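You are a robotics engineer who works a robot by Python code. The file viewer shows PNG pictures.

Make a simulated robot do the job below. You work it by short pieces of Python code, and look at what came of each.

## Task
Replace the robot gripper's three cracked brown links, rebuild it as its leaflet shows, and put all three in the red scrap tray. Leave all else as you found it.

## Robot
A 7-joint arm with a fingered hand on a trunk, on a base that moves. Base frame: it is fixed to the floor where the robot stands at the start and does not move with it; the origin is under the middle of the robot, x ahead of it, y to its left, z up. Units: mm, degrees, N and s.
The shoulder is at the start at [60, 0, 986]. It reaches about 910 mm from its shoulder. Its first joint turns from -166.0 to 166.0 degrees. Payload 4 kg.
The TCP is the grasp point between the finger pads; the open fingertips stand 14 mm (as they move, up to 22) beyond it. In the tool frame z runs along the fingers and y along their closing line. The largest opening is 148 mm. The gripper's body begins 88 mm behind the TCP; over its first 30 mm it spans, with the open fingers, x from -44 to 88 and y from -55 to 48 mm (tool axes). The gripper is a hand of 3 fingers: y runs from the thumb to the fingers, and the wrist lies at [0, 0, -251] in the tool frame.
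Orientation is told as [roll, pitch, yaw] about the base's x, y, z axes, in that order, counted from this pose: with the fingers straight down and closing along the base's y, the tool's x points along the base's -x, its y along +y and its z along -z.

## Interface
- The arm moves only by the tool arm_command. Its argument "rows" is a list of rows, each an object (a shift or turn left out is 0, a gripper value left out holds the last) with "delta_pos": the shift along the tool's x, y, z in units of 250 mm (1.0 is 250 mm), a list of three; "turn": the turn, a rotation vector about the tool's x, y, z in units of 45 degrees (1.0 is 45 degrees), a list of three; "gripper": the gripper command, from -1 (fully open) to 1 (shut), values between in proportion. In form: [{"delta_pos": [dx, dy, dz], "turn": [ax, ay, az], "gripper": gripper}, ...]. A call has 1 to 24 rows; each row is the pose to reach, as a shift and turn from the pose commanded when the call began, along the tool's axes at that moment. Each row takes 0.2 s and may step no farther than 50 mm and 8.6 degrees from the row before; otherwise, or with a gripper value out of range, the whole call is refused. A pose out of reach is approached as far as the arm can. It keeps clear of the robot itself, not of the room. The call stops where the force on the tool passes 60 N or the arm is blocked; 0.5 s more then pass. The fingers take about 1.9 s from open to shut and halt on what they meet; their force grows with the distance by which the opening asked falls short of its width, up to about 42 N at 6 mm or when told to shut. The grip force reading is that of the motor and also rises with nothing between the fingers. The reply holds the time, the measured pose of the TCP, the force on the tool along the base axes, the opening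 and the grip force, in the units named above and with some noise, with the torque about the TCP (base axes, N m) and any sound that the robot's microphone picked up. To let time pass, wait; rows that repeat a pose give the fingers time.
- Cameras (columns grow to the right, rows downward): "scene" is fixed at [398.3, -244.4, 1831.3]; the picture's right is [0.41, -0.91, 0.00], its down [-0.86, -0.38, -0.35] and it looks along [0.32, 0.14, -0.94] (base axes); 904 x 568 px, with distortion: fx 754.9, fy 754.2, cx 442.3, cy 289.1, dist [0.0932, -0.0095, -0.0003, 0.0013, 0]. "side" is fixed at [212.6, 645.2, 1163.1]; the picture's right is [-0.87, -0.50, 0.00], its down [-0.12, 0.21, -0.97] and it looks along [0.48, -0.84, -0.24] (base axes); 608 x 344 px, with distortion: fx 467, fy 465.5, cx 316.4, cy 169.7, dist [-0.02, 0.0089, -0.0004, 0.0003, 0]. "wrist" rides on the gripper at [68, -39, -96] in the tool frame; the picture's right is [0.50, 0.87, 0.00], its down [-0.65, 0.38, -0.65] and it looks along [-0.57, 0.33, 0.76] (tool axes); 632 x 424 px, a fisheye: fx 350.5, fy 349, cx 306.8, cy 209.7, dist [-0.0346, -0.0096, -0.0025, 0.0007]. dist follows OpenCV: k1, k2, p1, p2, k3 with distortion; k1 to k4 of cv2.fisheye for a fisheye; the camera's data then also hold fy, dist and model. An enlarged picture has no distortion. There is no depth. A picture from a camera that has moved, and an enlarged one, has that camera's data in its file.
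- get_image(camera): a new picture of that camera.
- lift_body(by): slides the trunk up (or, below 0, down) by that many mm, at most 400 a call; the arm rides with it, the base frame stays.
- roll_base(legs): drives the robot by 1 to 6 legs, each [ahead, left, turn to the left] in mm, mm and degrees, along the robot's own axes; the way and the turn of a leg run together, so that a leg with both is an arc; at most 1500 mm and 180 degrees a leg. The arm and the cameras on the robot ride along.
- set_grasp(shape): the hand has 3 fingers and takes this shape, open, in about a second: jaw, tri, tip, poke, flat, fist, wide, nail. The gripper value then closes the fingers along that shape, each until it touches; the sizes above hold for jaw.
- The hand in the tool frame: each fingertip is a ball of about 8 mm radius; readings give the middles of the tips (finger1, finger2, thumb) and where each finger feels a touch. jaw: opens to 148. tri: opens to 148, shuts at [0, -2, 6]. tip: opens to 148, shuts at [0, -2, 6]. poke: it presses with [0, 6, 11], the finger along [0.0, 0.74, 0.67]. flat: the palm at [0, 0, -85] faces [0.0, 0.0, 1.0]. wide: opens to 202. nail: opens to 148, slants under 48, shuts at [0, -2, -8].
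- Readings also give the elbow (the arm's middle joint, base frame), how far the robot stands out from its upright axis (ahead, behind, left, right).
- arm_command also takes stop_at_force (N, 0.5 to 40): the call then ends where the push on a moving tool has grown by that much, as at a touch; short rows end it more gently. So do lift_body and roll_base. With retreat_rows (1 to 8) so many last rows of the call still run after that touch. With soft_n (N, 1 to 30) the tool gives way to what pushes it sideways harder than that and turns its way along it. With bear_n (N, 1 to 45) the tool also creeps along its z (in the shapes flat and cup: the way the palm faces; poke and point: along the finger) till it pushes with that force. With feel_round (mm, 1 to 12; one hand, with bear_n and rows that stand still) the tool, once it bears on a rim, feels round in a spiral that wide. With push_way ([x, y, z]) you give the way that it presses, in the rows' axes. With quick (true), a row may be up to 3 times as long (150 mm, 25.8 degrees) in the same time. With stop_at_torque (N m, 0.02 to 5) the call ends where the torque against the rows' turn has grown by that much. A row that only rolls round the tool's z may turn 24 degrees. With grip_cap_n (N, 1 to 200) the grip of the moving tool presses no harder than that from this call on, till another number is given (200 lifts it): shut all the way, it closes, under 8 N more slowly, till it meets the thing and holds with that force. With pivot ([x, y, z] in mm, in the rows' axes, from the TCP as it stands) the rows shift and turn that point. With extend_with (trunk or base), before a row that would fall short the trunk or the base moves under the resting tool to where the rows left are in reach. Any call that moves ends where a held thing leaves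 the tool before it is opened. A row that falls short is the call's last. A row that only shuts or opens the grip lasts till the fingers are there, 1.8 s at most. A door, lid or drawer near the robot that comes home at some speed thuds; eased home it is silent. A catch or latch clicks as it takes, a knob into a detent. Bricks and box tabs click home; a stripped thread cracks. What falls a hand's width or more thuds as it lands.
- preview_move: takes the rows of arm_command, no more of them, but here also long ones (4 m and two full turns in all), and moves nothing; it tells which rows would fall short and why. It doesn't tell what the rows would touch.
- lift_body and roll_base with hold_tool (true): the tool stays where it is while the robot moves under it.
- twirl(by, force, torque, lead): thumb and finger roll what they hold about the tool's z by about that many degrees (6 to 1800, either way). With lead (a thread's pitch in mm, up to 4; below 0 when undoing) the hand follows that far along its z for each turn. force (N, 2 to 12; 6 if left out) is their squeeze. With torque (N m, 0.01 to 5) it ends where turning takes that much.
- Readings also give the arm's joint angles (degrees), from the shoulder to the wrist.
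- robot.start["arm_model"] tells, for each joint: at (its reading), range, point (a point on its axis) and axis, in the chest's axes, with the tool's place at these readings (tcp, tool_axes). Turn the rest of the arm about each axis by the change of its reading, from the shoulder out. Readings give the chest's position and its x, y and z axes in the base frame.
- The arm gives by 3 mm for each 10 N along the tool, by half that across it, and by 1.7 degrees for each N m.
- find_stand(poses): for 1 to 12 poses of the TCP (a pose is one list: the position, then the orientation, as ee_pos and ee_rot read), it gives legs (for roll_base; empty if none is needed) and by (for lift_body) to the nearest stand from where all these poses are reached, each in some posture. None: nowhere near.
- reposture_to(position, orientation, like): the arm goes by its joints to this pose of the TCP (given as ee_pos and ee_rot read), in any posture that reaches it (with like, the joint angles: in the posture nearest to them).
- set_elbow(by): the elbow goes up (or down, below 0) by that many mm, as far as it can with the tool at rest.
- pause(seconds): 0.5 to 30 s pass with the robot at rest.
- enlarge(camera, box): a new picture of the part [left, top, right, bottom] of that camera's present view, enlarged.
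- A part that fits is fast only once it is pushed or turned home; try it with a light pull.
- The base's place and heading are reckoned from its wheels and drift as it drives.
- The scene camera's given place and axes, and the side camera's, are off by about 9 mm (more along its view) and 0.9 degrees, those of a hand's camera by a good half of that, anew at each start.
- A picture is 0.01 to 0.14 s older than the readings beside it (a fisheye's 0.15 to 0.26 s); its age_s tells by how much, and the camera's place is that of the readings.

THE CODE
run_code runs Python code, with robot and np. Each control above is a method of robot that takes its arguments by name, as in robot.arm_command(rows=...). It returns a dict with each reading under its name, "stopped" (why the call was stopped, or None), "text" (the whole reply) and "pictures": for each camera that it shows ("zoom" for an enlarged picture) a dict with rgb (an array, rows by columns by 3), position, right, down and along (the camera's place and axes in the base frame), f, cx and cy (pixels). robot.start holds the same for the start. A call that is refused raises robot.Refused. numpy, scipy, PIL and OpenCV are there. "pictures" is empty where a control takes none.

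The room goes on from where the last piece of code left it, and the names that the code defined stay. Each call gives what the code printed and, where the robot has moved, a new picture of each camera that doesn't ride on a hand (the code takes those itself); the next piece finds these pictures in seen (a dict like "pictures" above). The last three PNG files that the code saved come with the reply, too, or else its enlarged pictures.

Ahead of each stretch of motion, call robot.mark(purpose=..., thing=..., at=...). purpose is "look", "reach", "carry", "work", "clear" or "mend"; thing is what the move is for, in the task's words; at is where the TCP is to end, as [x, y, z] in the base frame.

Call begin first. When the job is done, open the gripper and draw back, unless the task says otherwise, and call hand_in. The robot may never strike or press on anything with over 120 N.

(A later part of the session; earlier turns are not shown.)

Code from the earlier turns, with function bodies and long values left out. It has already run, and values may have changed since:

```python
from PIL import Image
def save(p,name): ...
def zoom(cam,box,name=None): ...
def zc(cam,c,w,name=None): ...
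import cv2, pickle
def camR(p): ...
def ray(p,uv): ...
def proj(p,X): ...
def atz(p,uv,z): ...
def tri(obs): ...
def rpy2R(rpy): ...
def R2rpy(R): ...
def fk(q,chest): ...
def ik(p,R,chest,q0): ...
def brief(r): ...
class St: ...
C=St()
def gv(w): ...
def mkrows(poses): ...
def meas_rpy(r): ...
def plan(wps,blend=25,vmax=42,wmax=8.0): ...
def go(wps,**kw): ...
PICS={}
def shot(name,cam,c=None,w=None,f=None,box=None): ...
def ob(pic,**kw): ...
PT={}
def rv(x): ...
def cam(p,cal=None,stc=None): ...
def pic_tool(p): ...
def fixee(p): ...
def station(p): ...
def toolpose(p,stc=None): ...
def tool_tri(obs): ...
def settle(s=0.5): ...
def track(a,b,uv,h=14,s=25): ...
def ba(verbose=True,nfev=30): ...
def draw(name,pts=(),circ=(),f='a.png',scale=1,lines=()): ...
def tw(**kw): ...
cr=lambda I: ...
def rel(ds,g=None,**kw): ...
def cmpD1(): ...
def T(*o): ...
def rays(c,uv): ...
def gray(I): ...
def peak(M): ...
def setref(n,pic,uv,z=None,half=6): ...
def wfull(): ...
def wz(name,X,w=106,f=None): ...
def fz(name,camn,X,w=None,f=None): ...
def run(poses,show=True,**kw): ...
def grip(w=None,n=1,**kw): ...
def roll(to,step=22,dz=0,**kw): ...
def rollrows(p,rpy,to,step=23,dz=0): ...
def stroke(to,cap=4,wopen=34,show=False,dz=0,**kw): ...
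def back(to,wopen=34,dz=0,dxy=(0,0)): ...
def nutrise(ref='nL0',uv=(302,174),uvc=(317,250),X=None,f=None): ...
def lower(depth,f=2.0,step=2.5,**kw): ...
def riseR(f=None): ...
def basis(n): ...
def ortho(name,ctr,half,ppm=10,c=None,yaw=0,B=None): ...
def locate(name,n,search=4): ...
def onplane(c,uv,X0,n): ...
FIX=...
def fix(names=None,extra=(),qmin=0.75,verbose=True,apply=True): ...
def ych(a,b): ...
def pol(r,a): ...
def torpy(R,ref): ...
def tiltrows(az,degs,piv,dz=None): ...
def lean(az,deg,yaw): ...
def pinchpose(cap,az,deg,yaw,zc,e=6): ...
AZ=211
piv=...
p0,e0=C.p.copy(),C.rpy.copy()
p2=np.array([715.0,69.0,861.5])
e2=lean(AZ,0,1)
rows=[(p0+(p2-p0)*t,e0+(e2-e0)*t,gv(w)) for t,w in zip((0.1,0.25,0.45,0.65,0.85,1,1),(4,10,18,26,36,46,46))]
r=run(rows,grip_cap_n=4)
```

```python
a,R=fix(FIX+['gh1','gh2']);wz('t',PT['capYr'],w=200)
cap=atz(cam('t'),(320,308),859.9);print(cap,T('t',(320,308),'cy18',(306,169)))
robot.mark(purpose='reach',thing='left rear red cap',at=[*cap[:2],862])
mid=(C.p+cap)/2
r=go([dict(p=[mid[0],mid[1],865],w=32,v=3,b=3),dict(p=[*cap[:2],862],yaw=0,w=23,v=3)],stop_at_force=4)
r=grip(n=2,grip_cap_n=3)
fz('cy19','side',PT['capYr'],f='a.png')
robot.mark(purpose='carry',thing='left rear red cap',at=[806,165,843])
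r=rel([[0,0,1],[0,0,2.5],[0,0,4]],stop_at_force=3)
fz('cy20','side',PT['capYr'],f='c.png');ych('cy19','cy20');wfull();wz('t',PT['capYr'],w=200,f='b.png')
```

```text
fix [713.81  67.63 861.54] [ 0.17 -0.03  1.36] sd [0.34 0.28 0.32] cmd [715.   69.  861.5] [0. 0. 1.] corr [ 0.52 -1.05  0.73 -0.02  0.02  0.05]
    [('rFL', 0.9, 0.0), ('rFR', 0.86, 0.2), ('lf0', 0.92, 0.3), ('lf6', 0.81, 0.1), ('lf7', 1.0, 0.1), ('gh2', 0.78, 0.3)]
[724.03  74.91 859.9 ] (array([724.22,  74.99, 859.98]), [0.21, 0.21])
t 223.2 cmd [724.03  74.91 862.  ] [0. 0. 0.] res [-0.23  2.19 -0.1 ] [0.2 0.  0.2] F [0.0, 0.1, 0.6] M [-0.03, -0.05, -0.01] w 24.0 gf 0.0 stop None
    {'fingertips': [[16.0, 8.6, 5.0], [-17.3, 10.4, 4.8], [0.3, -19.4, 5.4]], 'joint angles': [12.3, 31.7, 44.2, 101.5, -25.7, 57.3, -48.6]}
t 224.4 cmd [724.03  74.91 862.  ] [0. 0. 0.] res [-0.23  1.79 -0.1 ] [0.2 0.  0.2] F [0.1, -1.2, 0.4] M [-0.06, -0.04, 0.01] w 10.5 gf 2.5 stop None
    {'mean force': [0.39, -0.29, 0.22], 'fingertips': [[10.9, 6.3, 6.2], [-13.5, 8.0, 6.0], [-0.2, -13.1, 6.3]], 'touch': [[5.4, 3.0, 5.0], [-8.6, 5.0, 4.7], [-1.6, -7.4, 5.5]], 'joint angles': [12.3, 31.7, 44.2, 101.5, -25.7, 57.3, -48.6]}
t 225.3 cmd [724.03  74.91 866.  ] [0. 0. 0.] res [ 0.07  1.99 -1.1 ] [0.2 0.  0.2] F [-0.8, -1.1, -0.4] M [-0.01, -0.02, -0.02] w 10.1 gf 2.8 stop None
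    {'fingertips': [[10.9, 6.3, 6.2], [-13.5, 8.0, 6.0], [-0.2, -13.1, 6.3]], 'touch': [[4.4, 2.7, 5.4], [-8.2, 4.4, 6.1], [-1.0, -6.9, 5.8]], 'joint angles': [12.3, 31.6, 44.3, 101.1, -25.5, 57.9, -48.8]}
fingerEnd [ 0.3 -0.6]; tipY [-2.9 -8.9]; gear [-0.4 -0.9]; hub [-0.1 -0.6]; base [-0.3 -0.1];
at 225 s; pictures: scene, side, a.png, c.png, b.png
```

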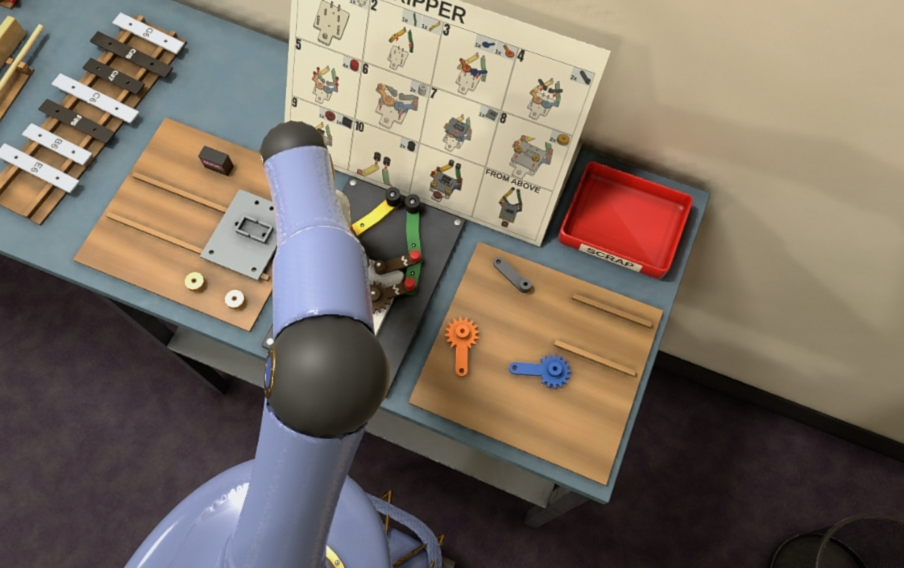

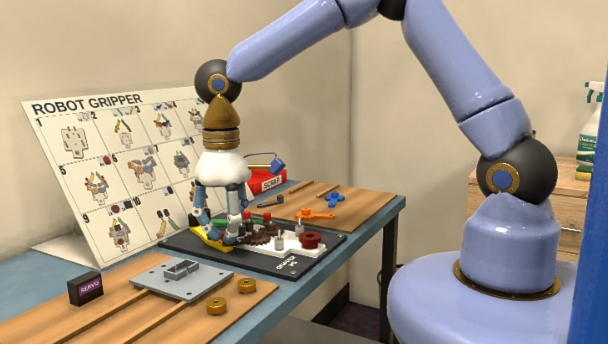

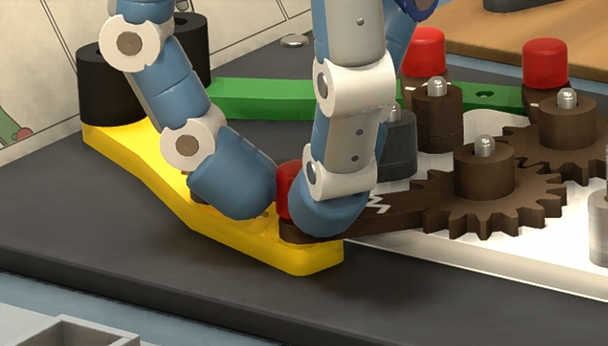

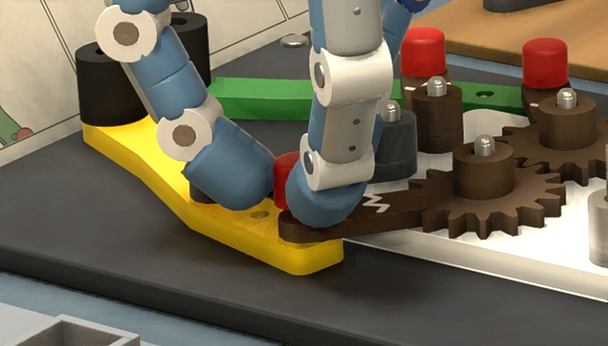

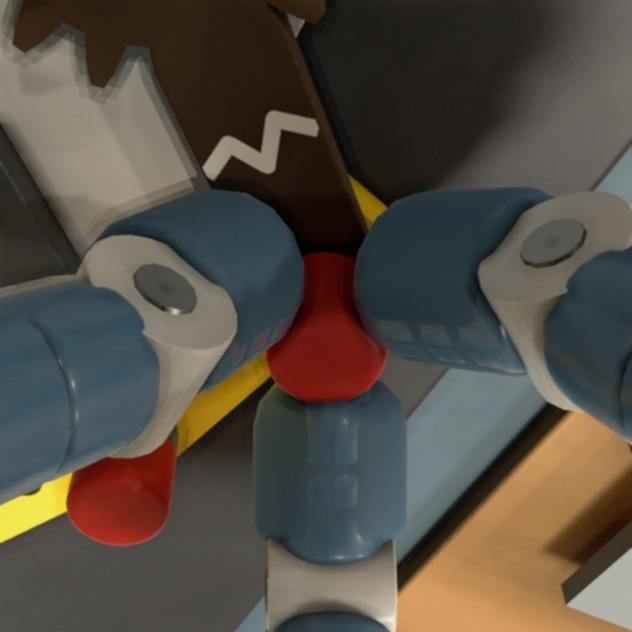

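```python
r=go([dict(p=C.p+[0,0,10],v=5,b=2),dict(p=C.p+[0,0,24],v=14,b=10),dict(p=[808,165,884],b=20,v=30),dict(p=[808,165,848],v=14)])
r=lower(9,f=2)
CY_park=(C.p.copy(),C.rpy.copy())
fz('t','side',[808,165,835],f='a.png');shot('S15','scene',(372,262),150,f='b.png');shot('D15','side',(232,230),110,f='c.png')
```

```text
t 228.0 cmd [808. 165. 848.] [0. 0. 0.] res [ 0.7  1.4 -1.5] [0.2 0.  0.2] F [0.4, 0.5, 0.4] M [0.03, 0.02, 0.04] w 10.0 gf 3.1 stop None
    {'fingertips': [[10.2, 7.5, 5.8], [-13.4, 6.6, 6.2], [-0.2, -12.8, 5.9]], 'touch': [[5.6, 3.9, 3.9], [-8.9, 5.6, 5.1], [-0.8, -6.8, 5.3]], 'joint angles': [-5.2, 50.0, 38.8, 70.3, -30.7, 69.8, -46.2]}
t 229.3 cmd [808.   165.   841.19] [0. 0. 0.] res [-0.2   2.1   0.01] [0.2 0.  0.2] F [0.0, 0.0, 1.0] M [-0.02, -0.01, 0.01] w 9.9 gf 3.2 stop stopped in row 4: the force on the tool changed by as much as was asked; the commanded pose now lies on the row's line, as far along as the tool got
    {'fingertips': [[10.9, 6.4, 5.8], [-13.4, 6.6, 6.2], [-0.2, -12.8, 5.9]], 'touch': [[4.9, 4.3, 5.2], [-8.2, 5.6, 5.3], [-1.3, -8.5, 7.4]], 'joint angles': [-5.4, 50.5, 38.6, 70.5, -30.9, 69.1, -46.0]}
at 229 s; pictures: scene, side, a.png, b.png, c.png
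```

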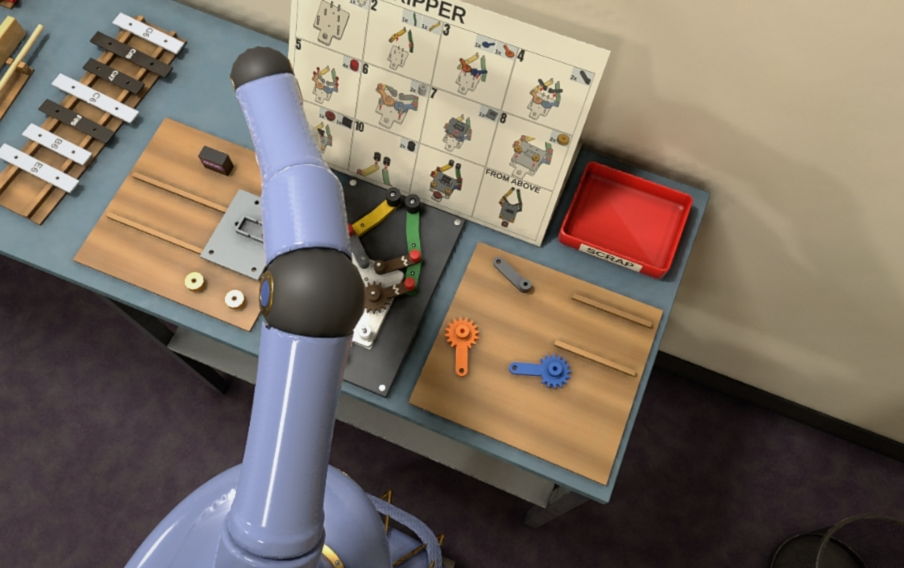

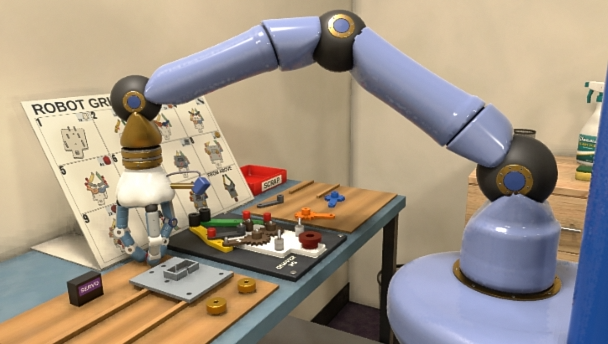

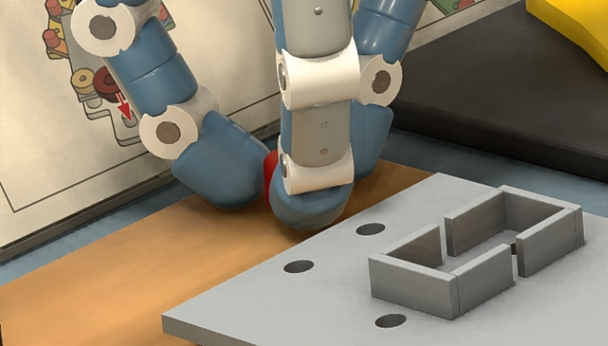

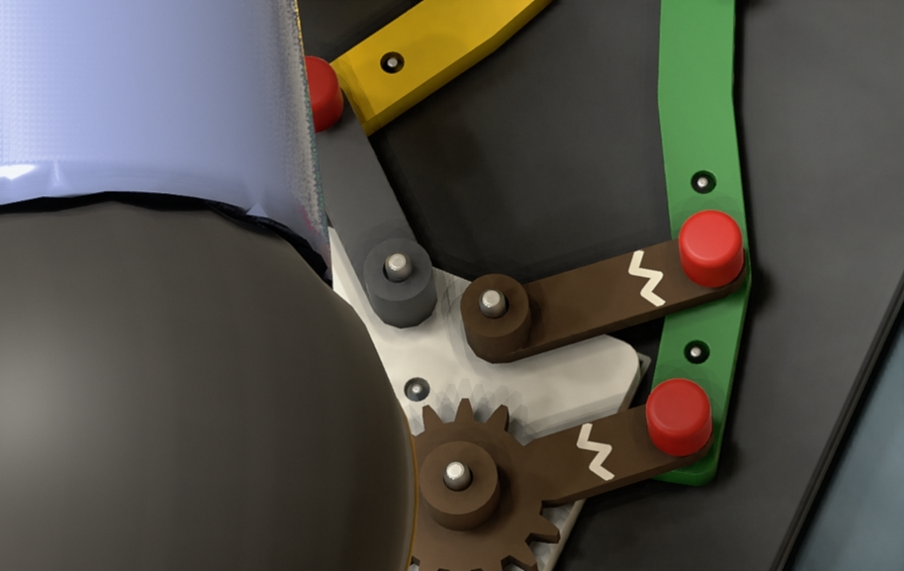

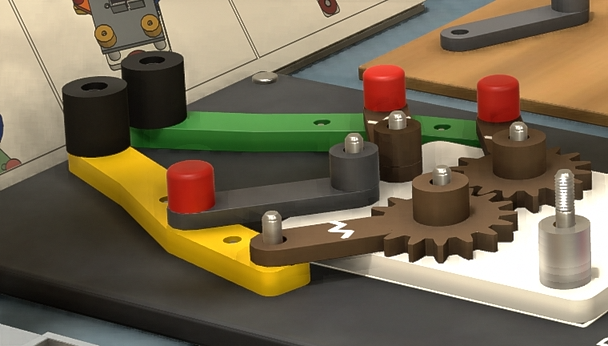

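```python
shot('t','side',(205,228),101)
def crop(n,box,k=4): 
    x0,y0,x1,y1=box;return cv2.resize(np.ascontiguousarray(np.asarray(PICS[n]['rgb'])[y0:y1,x0:x1]).astype('uint8'),None,fx=k,fy=k,interpolation=cv2.INTER_CUBIC)
Image.fromarray(np.vstack([np.hstack([crop(n,(185,45,395,265),3) for n in ('D6','t')])])).save('a.png')
for n,uv in [('capYf top',(341,178)),('link end',(330,237)),('tipY top',(233,95)),('finger nose',(218,178)),('tipG',(300,66))]:
    print(n,track('D6','t',uv,h=12,s=12)[0]-uv)
```

```text
capYf top [1.06 1.77]
link end [ 1.35 -0.26]
tipY top [ 6.38 -0.88]
finger nose [ 4.77 -1.04]
tipG [ 0.85 -0.06]
at 229 s; pictures: a.png
```

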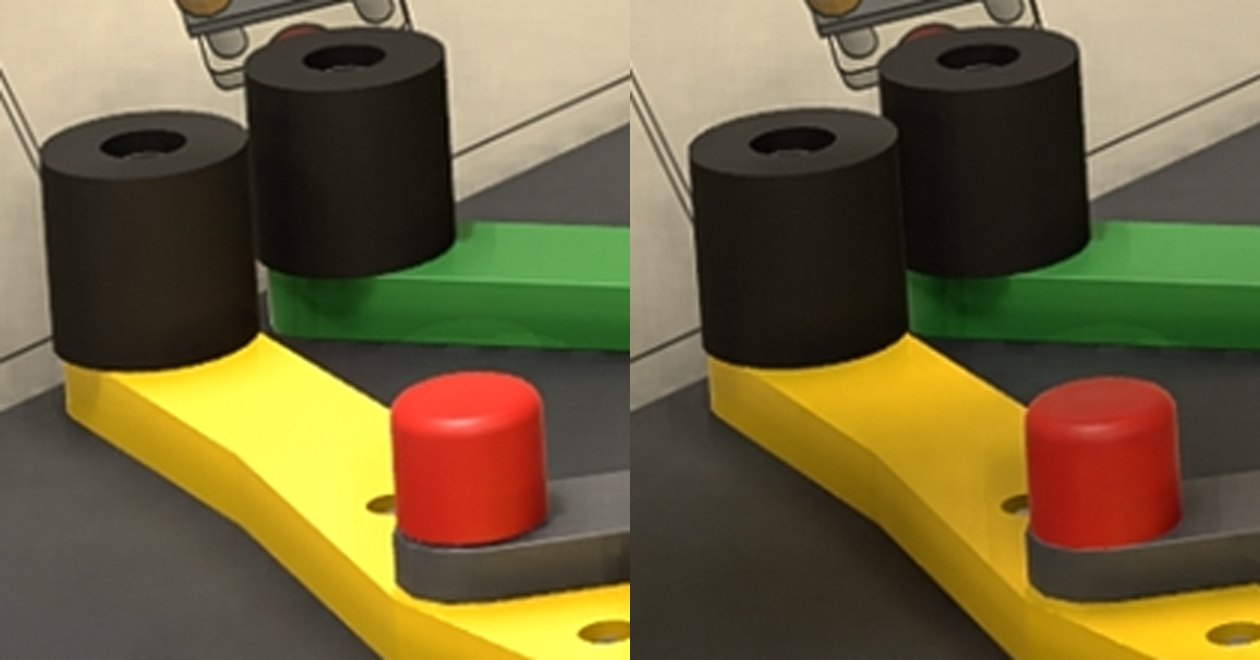

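```python
for n,uv in [('capGf',(711,238)),('capGr',(679,406))]:
    PT[n]=atz(cam('S15'),uv,858.4);print(n,PT[n])
robot.mark(purpose='clear',thing='left rear red cap',at=[808,165,870])
grip(24,show=False)
G=PT['capGf']
robot.mark(purpose='reach',thing='right front red cap',at=[*G[:2],861.5])
r=go([dict(p=C.p+[0,0,20],v=14,b=4),dict(p=[802,140,895],b=22),dict(p=[*G[:2],897],yaw=14,b=12),dict(p=[*G[:2],882],yaw=15,v=8)])
settle();a,R=fix(FIX+['gh1','gh2']);wz('t',G,w=200,f='b.png');fz('cg0','side',G,f='c.png');fz('tt','side',[808,165,835],f='a.png')
```

```text
capGf [771.3  -38.16 858.4 ]
capGr [730.05 -49.54 858.4 ]
t 233.2 cmd [771.3  -38.16 882.  ] [ 0.  0. 15.] res [0.5  2.36 1.3 ] [ 0.1 -0.1  0.2] F [-0.2, 0.2, -0.2] M [-0.02, 0.0, -0.01] w 24.2 gf 0.1 stop None
    {'fingertips': [[16.8, 9.9, 6.4], [-17.1, 10.3, 5.6], [-0.4, -20.1, 6.0]], 'joint angles': [26.9, 33.6, 46.1, 95.1, -26.6, 62.7, -78.3]}
pause: pos [771.7, -35.8, 883.5] [0.1, -0.1, 15.1] res [0.4  2.36 1.5 ] F [0.1, -0.2, 0.4] M [-0.02, -0.02, 0.02] w 24.2 0.1 [[16.8, 9.9, 6.4], [-17.1, 10.3, 5.6], [-0.4, -20.1, 6.0]]
fix [771.57 -36.25 883.88] [ 0.05 -0.12 15.12] sd [0.18 0.17 0.23] cmd [771.3  -38.16 882.  ] [ 0.  0. 15.] corr [-0.57  0.23  0.51  0.01 -0.    0.05]
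    [('rFL', 0.92, 0.1), ('grHole', 0.78, 0.1), ('lf1', 0.99, 0.1), ('lf2', 0.99, 0.1), ('lf5', 0.99, 0.1), ('gh1', 0.81, 0.1), ('gh2', 0.89, 0.2)]
at 234 s; pictures: scene, side, b.png, c.png, a.png
```

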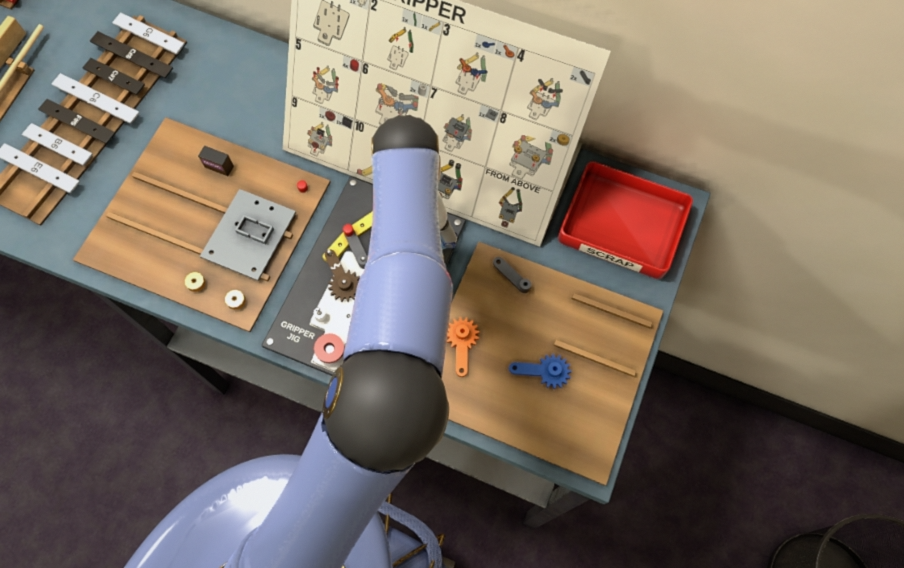

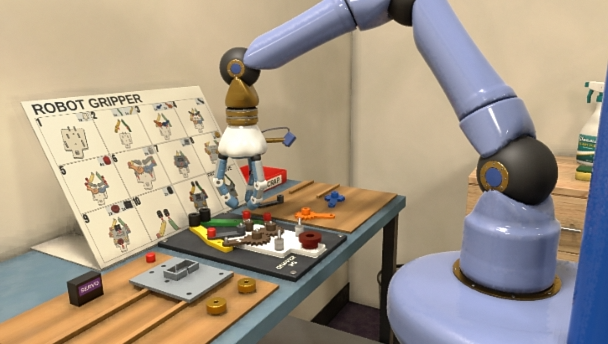

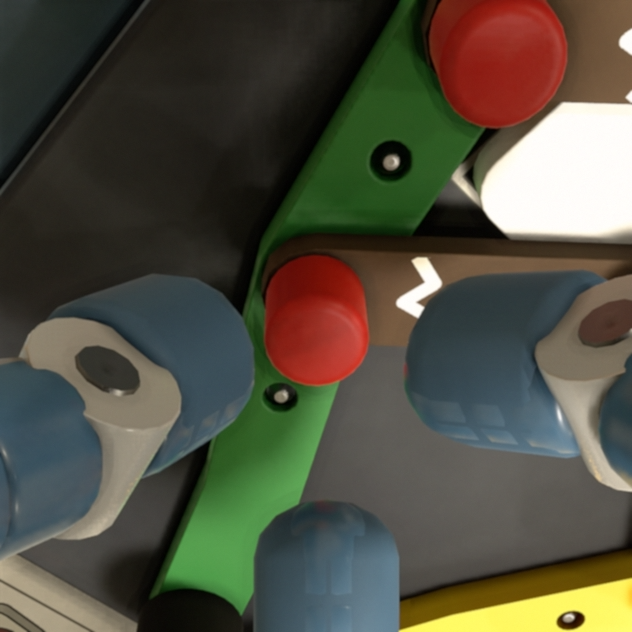

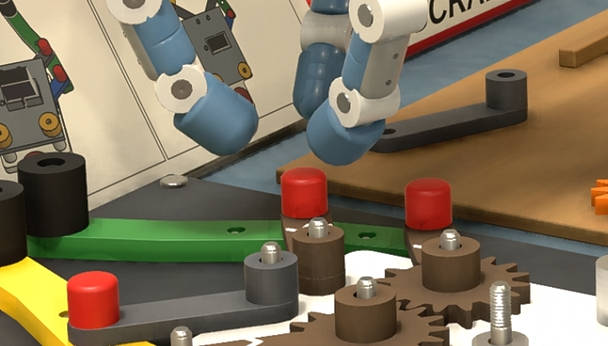

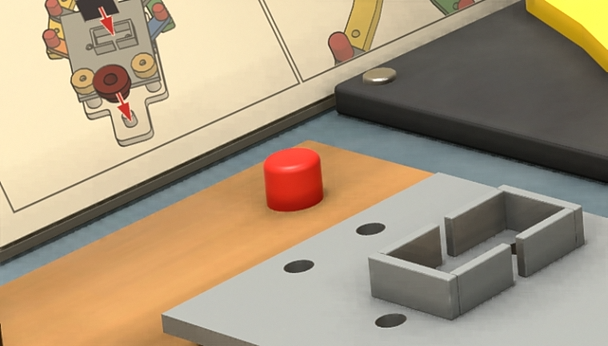

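```python
print(atz(cam('t'),(317,344),858.4))
r=go([dict(p=[*G[:2],874],v=8),dict(p=[*G[:2],861.5],w=22,v=6)],blend=4,stop_at_force=3,show=False)
r=grip(n=2,grip_cap_n=3)
G0=C.p.copy()
robot.mark(purpose='work',thing='right front red cap',at=(G0+pol(10,108)+[0,0,-2]).tolist())
def gch(a,b):
    for n,uv in [('tipG',(55,160)),('green',(120,245)),('capGr',(429,186)),('hubLR',(318,242)),('hubGR',(450,255)),('stud',(499,286)),('hubLL',(270,262))]:
        u,q=track(a,b,uv,h=11,s=16);print(n,(u-uv).round(1),round(float(q),2),end='; ')
    print()
r=rel([pol(d,108)+[0,0,-0.2*d] for d in (1,2.5,4,5.5,7)],stop_at_force=14);print(r.get('heard'))
fz('cg1','side',G,f='c.png');gch('cg0','cg1');wfull();wz('t',G,w=200,f='b.png')
```

```text
[771.52 -37.44 858.4 ]
t 236.5 cmd [771.3  -38.16 861.5 ] [ 0.  0. 15.] res [-0.1   1.06 -1.7 ] [ 0.1 -0.1  0.1] F [0.3, 0.0, 0.5] M [0.0, -0.04, 0.0] w 9.2 gf 2.7 stop None
    {'mean force': [0.26, -0.26, 0.0], 'fingertips': [[12.1, 7.2, 5.0], [-12.9, 6.8, 6.2], [-0.1, -11.5, 6.3]], 'touch': [[7.7, 4.5, 6.2], [-6.5, 4.7, 6.4], [0.7, -5.8, 5.6]], 'joint angles': [26.4, 35.2, 44.7, 97.0, -28.1, 59.4, -77.4]}
t 237.8 cmd [769.13 -31.5  860.1 ] [ 0.  0. 15.] res [ 1.97 -2.4  -0.8 ] [-0.1 -0.1  0. ] F [1.1, -6.0, 4.5] M [-0.05, 0.0, 0.01] w 7.4 gf 2.9 stop None
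    {'fingertips': [[11.5, 5.2, 5.9], [-11.5, 5.7, 6.3], [0.3, -13.7, 7.1]], 'touch': [[6.9, 3.9, 9.0], [-6.8, 3.8, 5.6], [0.5, -9.1, 7.8]], 'joint angles': [25.7, 35.1, 44.6, 97.1, -28.2, 59.5, -76.7]}
None
tipG [-0.3 -0.2] 0.95; green [-4.1  1. ] 1.0; capGr [-2.9  1.5] 0.72; hubLR [0.1 0.9] 0.98; hubGR [-0.   0.2] 0.98; stud [-0.  0.] 1.0; hubLL [0. 0.] 1.0;
at 238 s; pictures: scene, side, c.png, b.png
```

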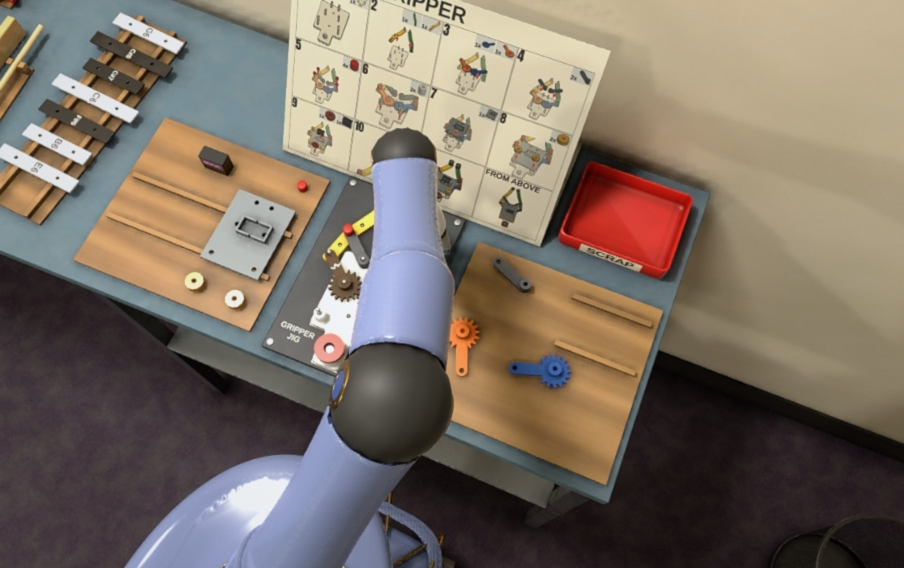

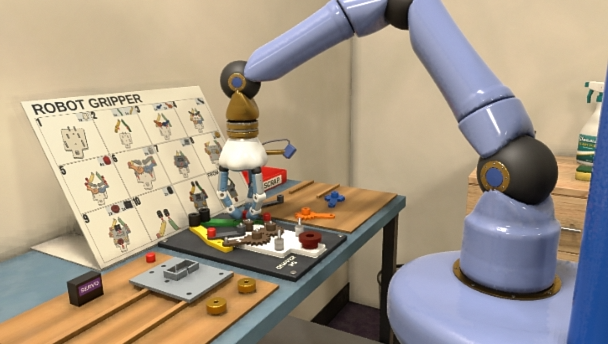

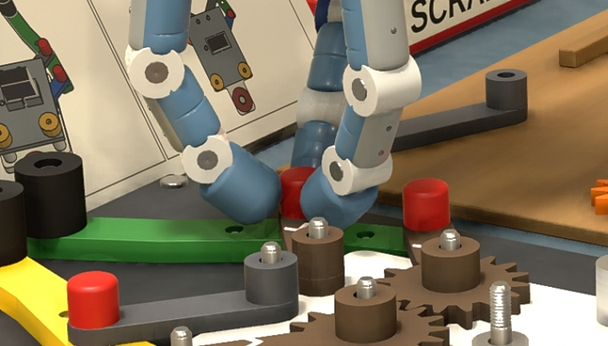

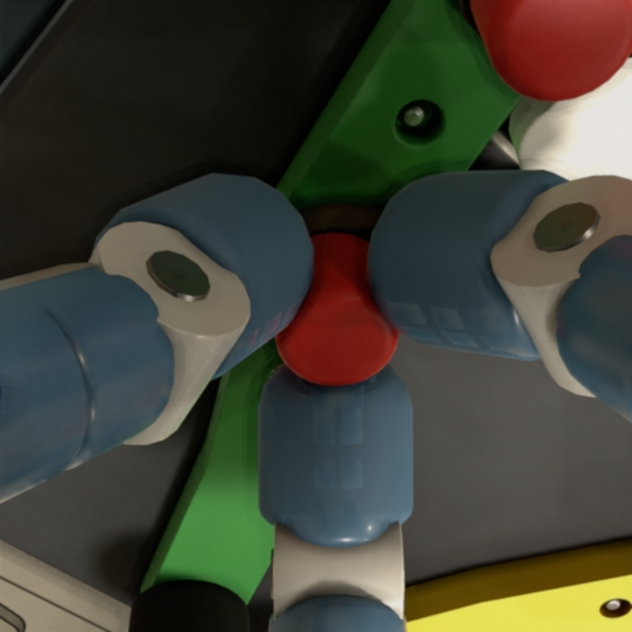

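```python
r=rel([pol(d,108)+[0,0,0.05*d] for d in (1,2.5,4,5)],stop_at_force=10);print(r.get('heard'))
fz('cg2','side',G,f='c.png');gch('cg0','cg2');wfull();wz('t',G,w=200,f='b.png')
```

```text
t 239.1 cmd [767.59 -26.75 860.35] [ 0.  0. 15.] res [ 1.51 -4.45 -0.05] [-0.3 -0.2  0.1] F [3.7, -9.9, 4.4] M [-0.15, -0.04, 0.0] w 9.9 gf 3.0 stop None
    {'fingertips': [[9.9, 5.4, 3.8], [-11.7, 4.8, 5.0], [-0.3, -16.1, 7.9]], 'touch': [[5.0, 1.0, 4.6], [-5.8, 0.2, 4.4], [0.9, -12.1, 8.2]], 'joint angles': [25.3, 34.9, 44.6, 97.4, -28.3, 59.3, -76.1]}
None
tipG [-0.3 -0.4] 0.92; green [-6.3  1. ] 1.0; capGr [-0.7  1.3] 0.6; hubLR [-0.1  1. ] 0.98; hubGR [-0.2  0.2] 0.97; stud [0.1 0.1] 1.0; hubLL [0.  0.1] 0.98;
at 239 s; pictures: scene, side, c.png, b.png
```

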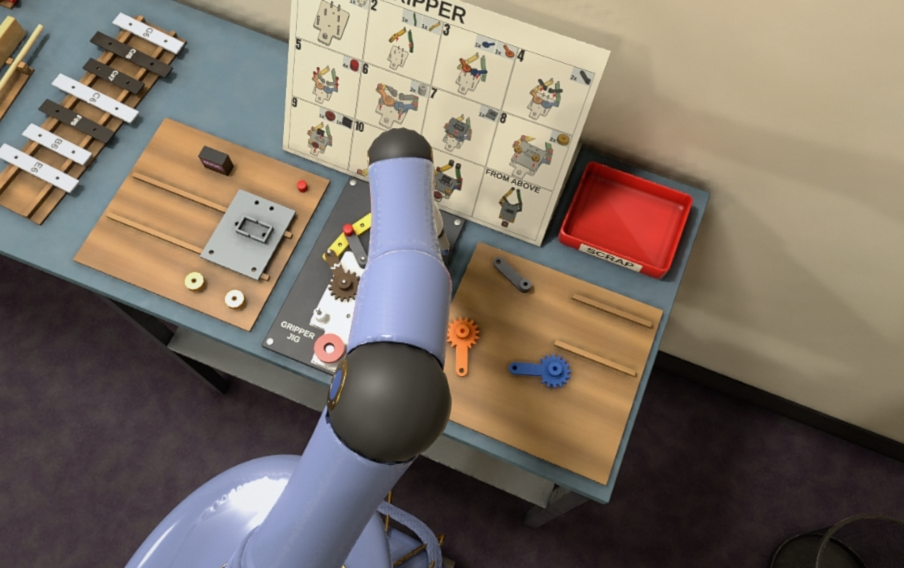

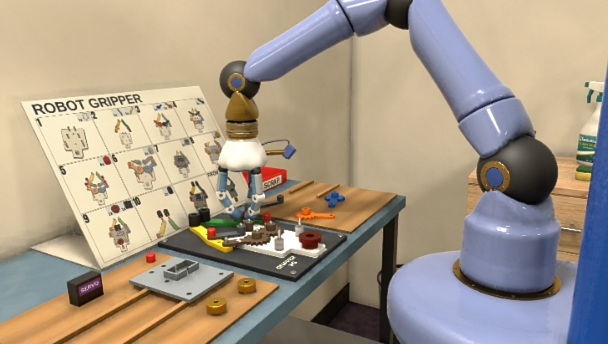

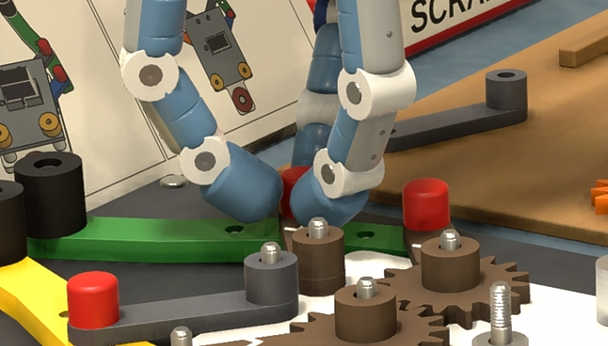

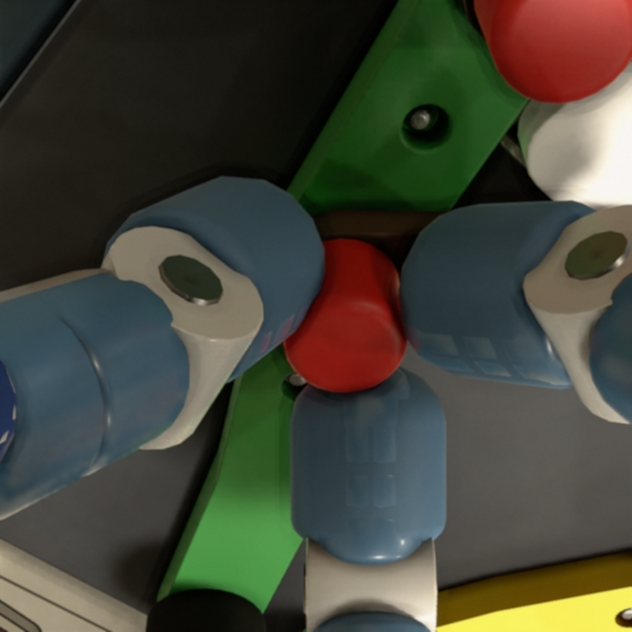

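```python
r=rel([pol(d,108)+[0,0,0.5*d] for d in (0.8,2,3,4)],stop_at_force=10);print(r.get('heard'))
fz('cg3','side',G,f='c.png');gch('cg0','cg3');wfull();wz('t',G,w=200,f='b.png')
```

```text
t 240.4 cmd [766.35 -22.94 862.35] [ 0.  0. 15.] res [ 1.75 -5.76 -0.45] [-0.3 -0.2  0.2] F [6.1, -10.0, 4.2] M [-0.14, -0.05, 0.01] w 8.9 gf 2.9 stop None
    {'fingertips': [[8.5, 5.9, 4.8], [-9.8, 5.3, 5.4], [-0.3, -19.9, 9.1]], 'touch': [[3.7, -0.6, 4.2], [-5.9, -1.5, 3.7], [0.6, -13.9, 8.9]], 'joint angles': [25.1, 34.6, 44.7, 97.6, -28.1, 59.3, -75.8]}
None
tipG [-0.4 -0.5] 0.91; green [16.   1.9] 1.0; capGr [-0.9  1.3] 0.64; hubLR [-0.2  1.1] 0.98; hubGR [-0.2  0.2] 0.97; stud [0.1 0.1] 0.99; hubLL [-0.   0.3] 0.96;
at 240 s; pictures: scene, side, c.png, b.png
```

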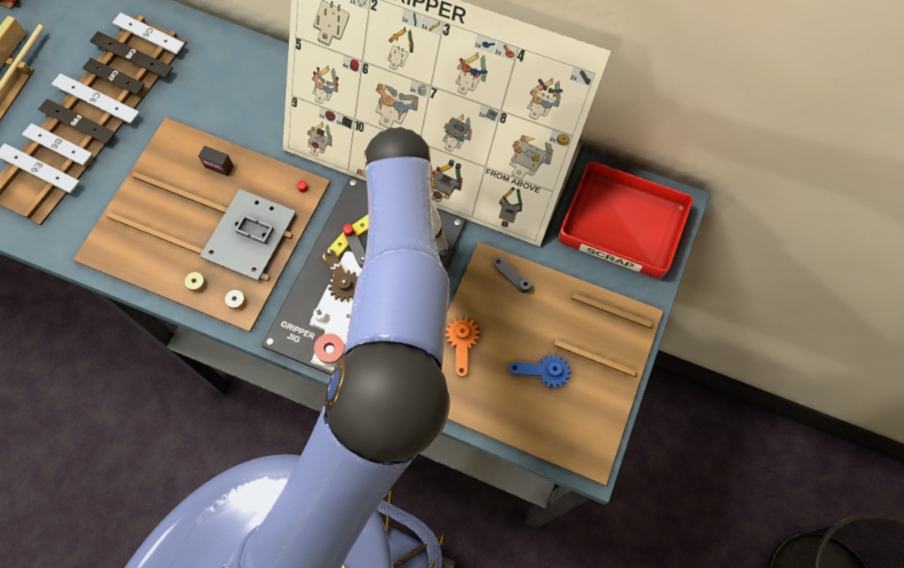

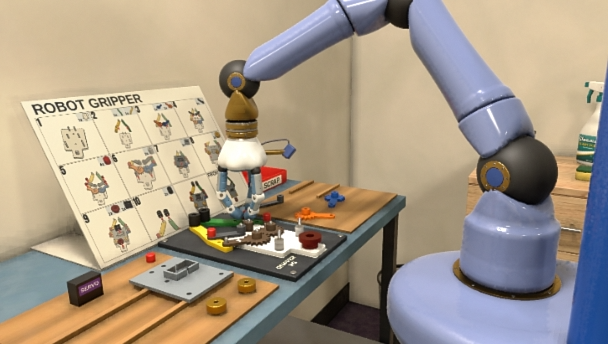

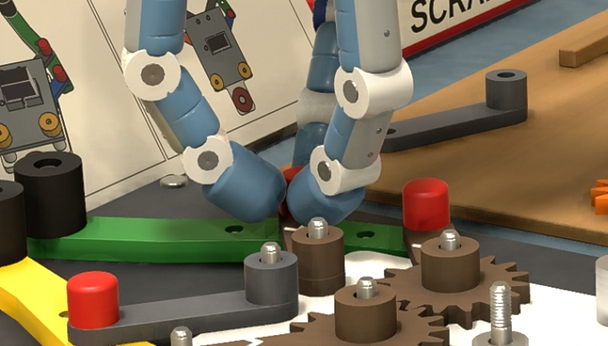

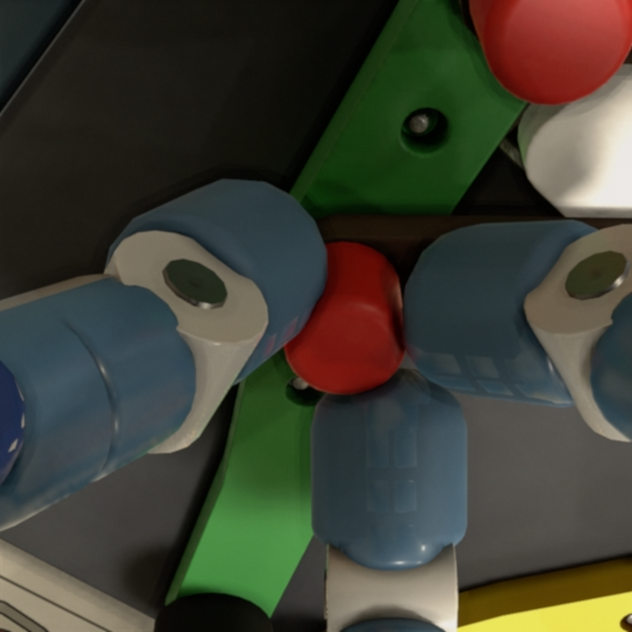

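```python
r=rel([pol(0.3*d,100)+[0,0,d] for d in (0.8,1.8,2.8,3.5)],stop_at_force=10);print(r.get('heard'))
fz('cg4','side',G,f='c.png');gch('cg0','cg4');wfull();wz('t',G,w=200,f='b.png')
```

```text
t 241.5 cmd [766.17 -21.91 865.85] [ 0.  0. 15.] res [-0.87 -2.59 -1.25] [-0.2  0.1  0. ] F [1.3, -9.0, 0.5] M [-0.07, 0.0, -0.02] w 9.0 gf 3.3 stop None
    {'fingertips': [[6.9, 4.1, 4.1], [-8.7, 5.2, 3.1], [0.4, -17.0, 6.6]], 'touch': [None, [-6.4, -1.2, 4.0], [-0.3, -14.6, 8.4]], 'joint angles': [24.9, 34.4, 44.9, 97.4, -27.8, 59.8, -75.6], 'heard': 'pop, pop'}
pop, pop
tipG [-3.  -3.1] 0.82; green [11.7  2. ] 0.99; capGr [-5.2 -1.4] 0.45; hubLR [-2.   0.9] 0.97; hubGR [-1.7 -0.2] 0.96; stud [-0.   0.9] 0.99; hubLL [-1.7  1. ] 0.91;
at 242 s; pictures: scene, side, c.png, b.png
```

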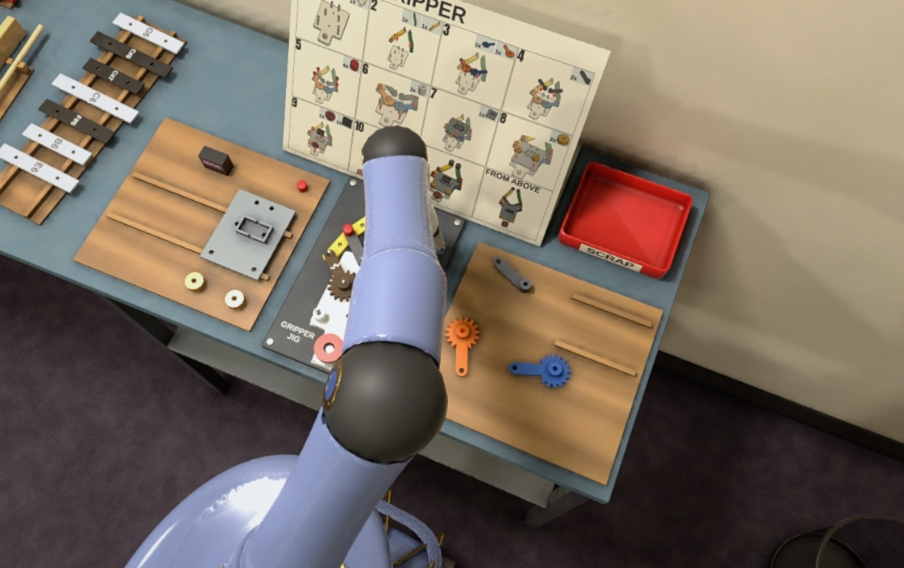

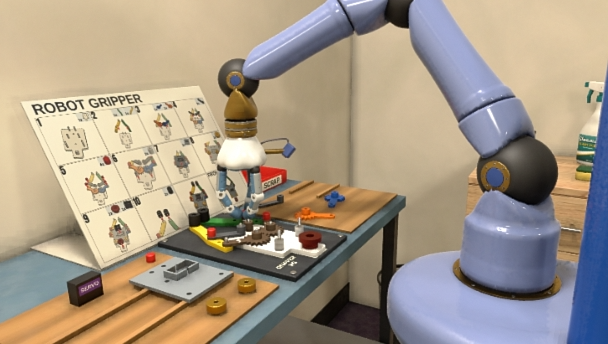

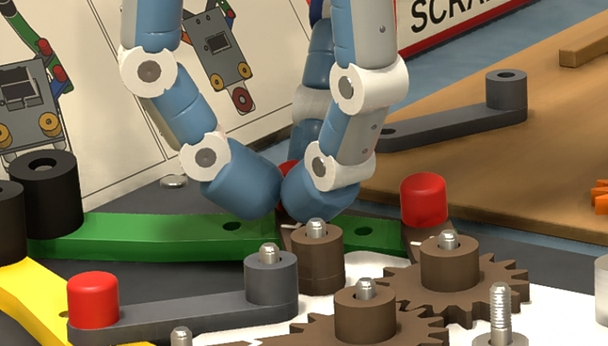

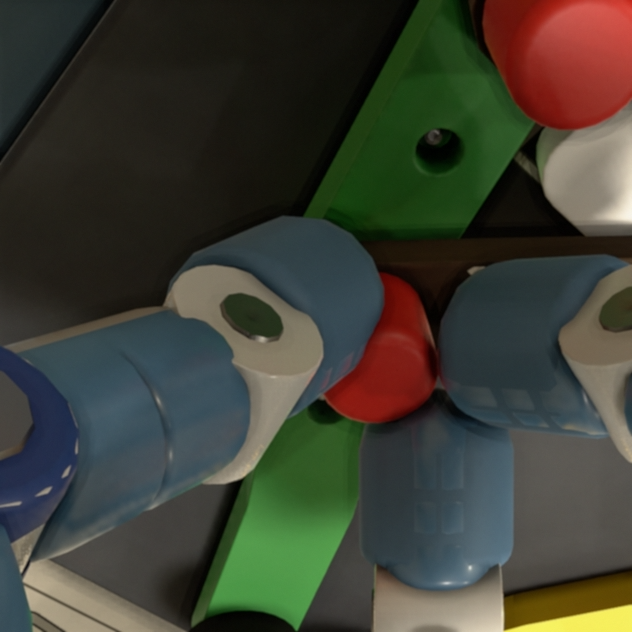

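```python
p0=C.p.copy();p2=np.array([G[0]-0.3,G[1]+0.8,862.3])
rows=[(p0+(p2-p0)*t,C.rpy.copy(),g) for t,g in zip((0.12,0.32,0.55,0.75,0.92,1,1),(None,None,gv(12),gv(17),gv(22),gv(23),gv(23)))]
r=run(rows);print(r.get('heard'))
fz('cg5','side',G,f='c.png');gch('cg0','cg5');a,R=fix(FIX);wz('t',G,w=200,f='b.png')
```

```text
t 243.3 cmd [771.   -37.36 862.3 ] [ 0.  0. 15.] res [ 0.4  -0.14 -1.6 ] [ 0.2 -0.1  0. ] F [-0.1, -0.1, 0.0] M [-0.01, 0.03, -0.01] w 24.1 gf 0.0 stop None
    {'fingertips': [[16.4, 9.8, 6.4], [-17.5, 9.6, 6.2], [0.2, -19.8, 5.9]], 'joint angles': [26.2, 35.2, 44.6, 96.8, -27.8, 59.6, -77.6]}
None
tipG [-0.4 -0.5] 0.95; green [ 6.8 -0. ] 1.0; capGr [-0.3 -4.1] 0.81; hubLR [-1.   0.1] 0.98; hubGR [-1.  -0.2] 0.99; stud [-1.1  0.2] 0.97; hubLL [-0.8  0.1] 0.95; 
fix [771.57 -38.76 861.29] [ 0.08 -0.03 15.06] sd [0.3  0.24 0.28] cmd [771.   -37.36 862.3 ] [ 0.  0. 15.] corr [ 0.01 -0.6   0.36 -0.01  0.01  0.03]
    [('rFL', 0.9, 0.1), ('grHole', 0.77, 0.2), ('lf2', 0.99, 0.1)]
at 243 s; pictures: scene, side, c.png, b.png
```

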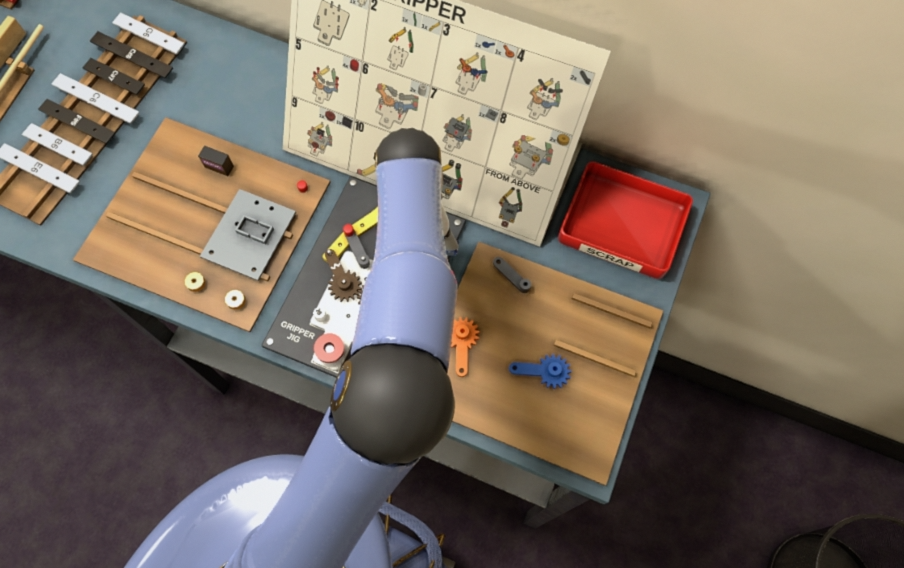

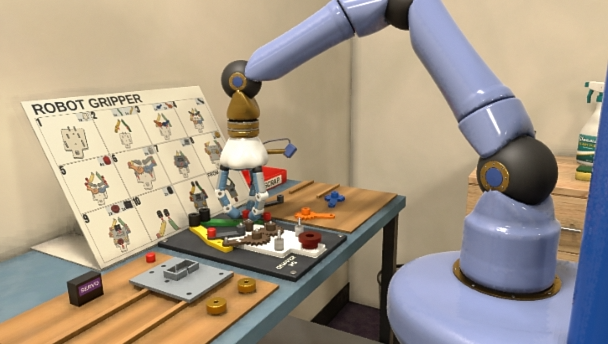

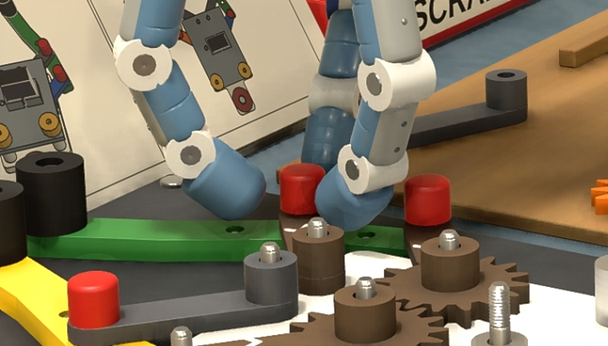

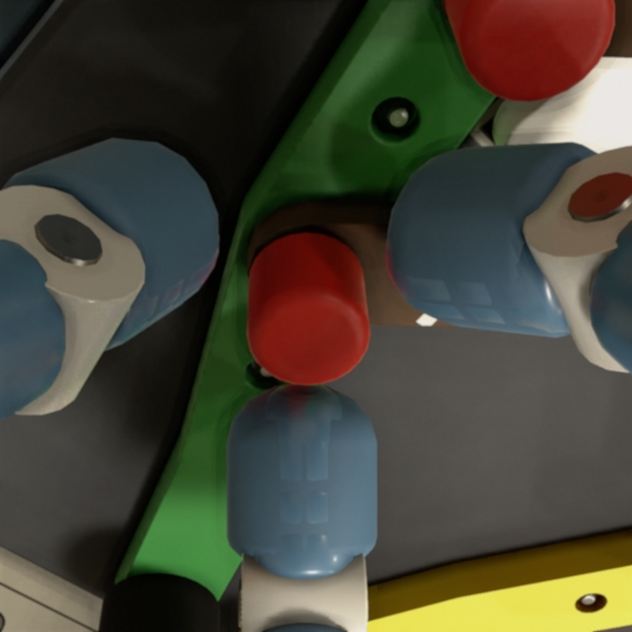

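```python
X,e=T('t',(310,342),'cg5',(302,172));print(X,e)
robot.mark(purpose='reach',thing='right front red cap',at=[*X[:2],862])
r=run([([X[0],X[1],862.0],C.rpy.copy(),None),([X[0],X[1],862.0],C.rpy.copy(),1.0),([X[0],X[1],862.0],C.rpy.copy(),1.0)],grip_cap_n=3)
robot.mark(purpose='carry',thing='right front red cap',at=[758,-140,842])
r=rel([[0,0,1],[0,0,3],[0,0,5.5]],stop_at_force=3)
fz('cg6','side',G,f='a.png');gch('cg5','cg6')
u,q=track('cg5','cg6',(55,160),h=11,s=16)
if abs(u[1]-160)<2 and not r['stopped']:
    r=go([dict(p=C.p+[0,0,9],v=5,b=2),dict(p=C.p+[0,0,22],v=14,b=10),dict(p=[758,-140,884],b=20,v=30),dict(p=[758,-140,848],v=14)])
    r=lower(9,f=2)
    CGf_park=(C.p.copy(),C.rpy.copy())
    shot('S16','scene',(372,262),150,f='b.png');shot('D16','side',(240,225),110,f='c.png')
```

```text
[771.89 -37.31 859.59] [0.35, 0.35]
t 244.8 cmd [771.89 -37.31 862.  ] [ 0.  0. 15.] res [ 0.41  1.01 -1.  ] [ 0.2 -0.1  0. ] F [0.4, -0.1, 0.0] M [0.02, -0.02, 0.01] w 12.1 gf 3.1 stop None
    {'mean force': [0.11, -0.34, 0.31], 'fingertips': [[12.6, 6.9, 6.0], [-12.3, 7.5, 4.6], [-0.3, -13.5, 5.1]], 'touch': [[7.3, 4.1, 5.3], [-6.4, 2.8, 5.5], [0.1, -6.9, 5.0]], 'joint angles': [25.9, 35.2, 44.5, 96.6, -27.8, 59.7, -77.4]}
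t 245.9 cmd [771.89 -37.31 867.5 ] [ 0.  0. 15.] res [ 0.61  1.71 -1.1 ] [ 0.2 -0.1  0. ] F [0.9, 0.3, 0.6] M [0.01, -0.01, 0.05] w 10.0 gf 2.8 stop None
    {'fingertips': [[12.6, 6.9, 6.0], [-11.8, 6.7, 6.0], [-0.3, -13.5, 5.1]], 'touch': [[6.8, 3.6, 6.0], [-5.6, 3.6, 6.5], [0.5, -6.7, 4.8]], 'joint angles': [26.1, 34.8, 44.8, 96.2, -27.4, 60.5, -77.7]}
tipG [-0.   0.4] 0.96; green [4.9 1. ] 1.0; capGr [-1.6  1.4] 0.87; hubLR [0.  0.3] 0.99; hubGR [0.  0.7] 0.98; stud [0. 0.] 1.0; hubLL [0. 0.] 1.0; 
t 248.1 cmd [ 758. -140.  848.] [ 0.  0. 15.] res [ 0.  -0.9 -2.9] [ 0.2 -0.1  0. ] F [0.2, -0.7, 0.1] M [0.01, 0.01, -0.03] w 9.9 gf 3.3 stop None
    {'fingertips': [[11.7, 7.8, 5.5], [-11.8, 6.7, 6.0], [-0.3, -13.5, 5.1]], 'touch': [[6.7, 3.8, 5.9], [-6.8, 3.6, 5.6], [0.4, -6.6, 4.2]], 'joint angles': [38.3, 34.0, 42.8, 100.8, -27.1, 56.0, -90.0]}
t 249.5 cmd [ 758.   -140.    841.42] [ 0.  0. 15.] res [ 0.1   1.3  -0.02] [ 0.1 -0.1  0. ] F [0.5, -0.8, 1.2] M [0.0, -0.01, 0.0] w 9.8 gf 2.9 stop stopped in row 4: the force on the tool changed by as much as was asked; the commanded pose now lies on the row's line, as far along as the tool got
    {'fingertips': [[12.5, 6.5, 6.3], [-11.8, 6.7, 6.0], [-0.3, -13.5, 5.1]], 'touch': [[6.8, 3.8, 5.9], [-6.1, 4.3, 6.2], [-0.4, -7.6, 6.8]], 'joint angles': [38.0, 34.3, 42.5, 101.1, -27.5, 55.3, -89.6]}
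at 249 s; pictures: scene, side, a.png, b.png, c.png
```

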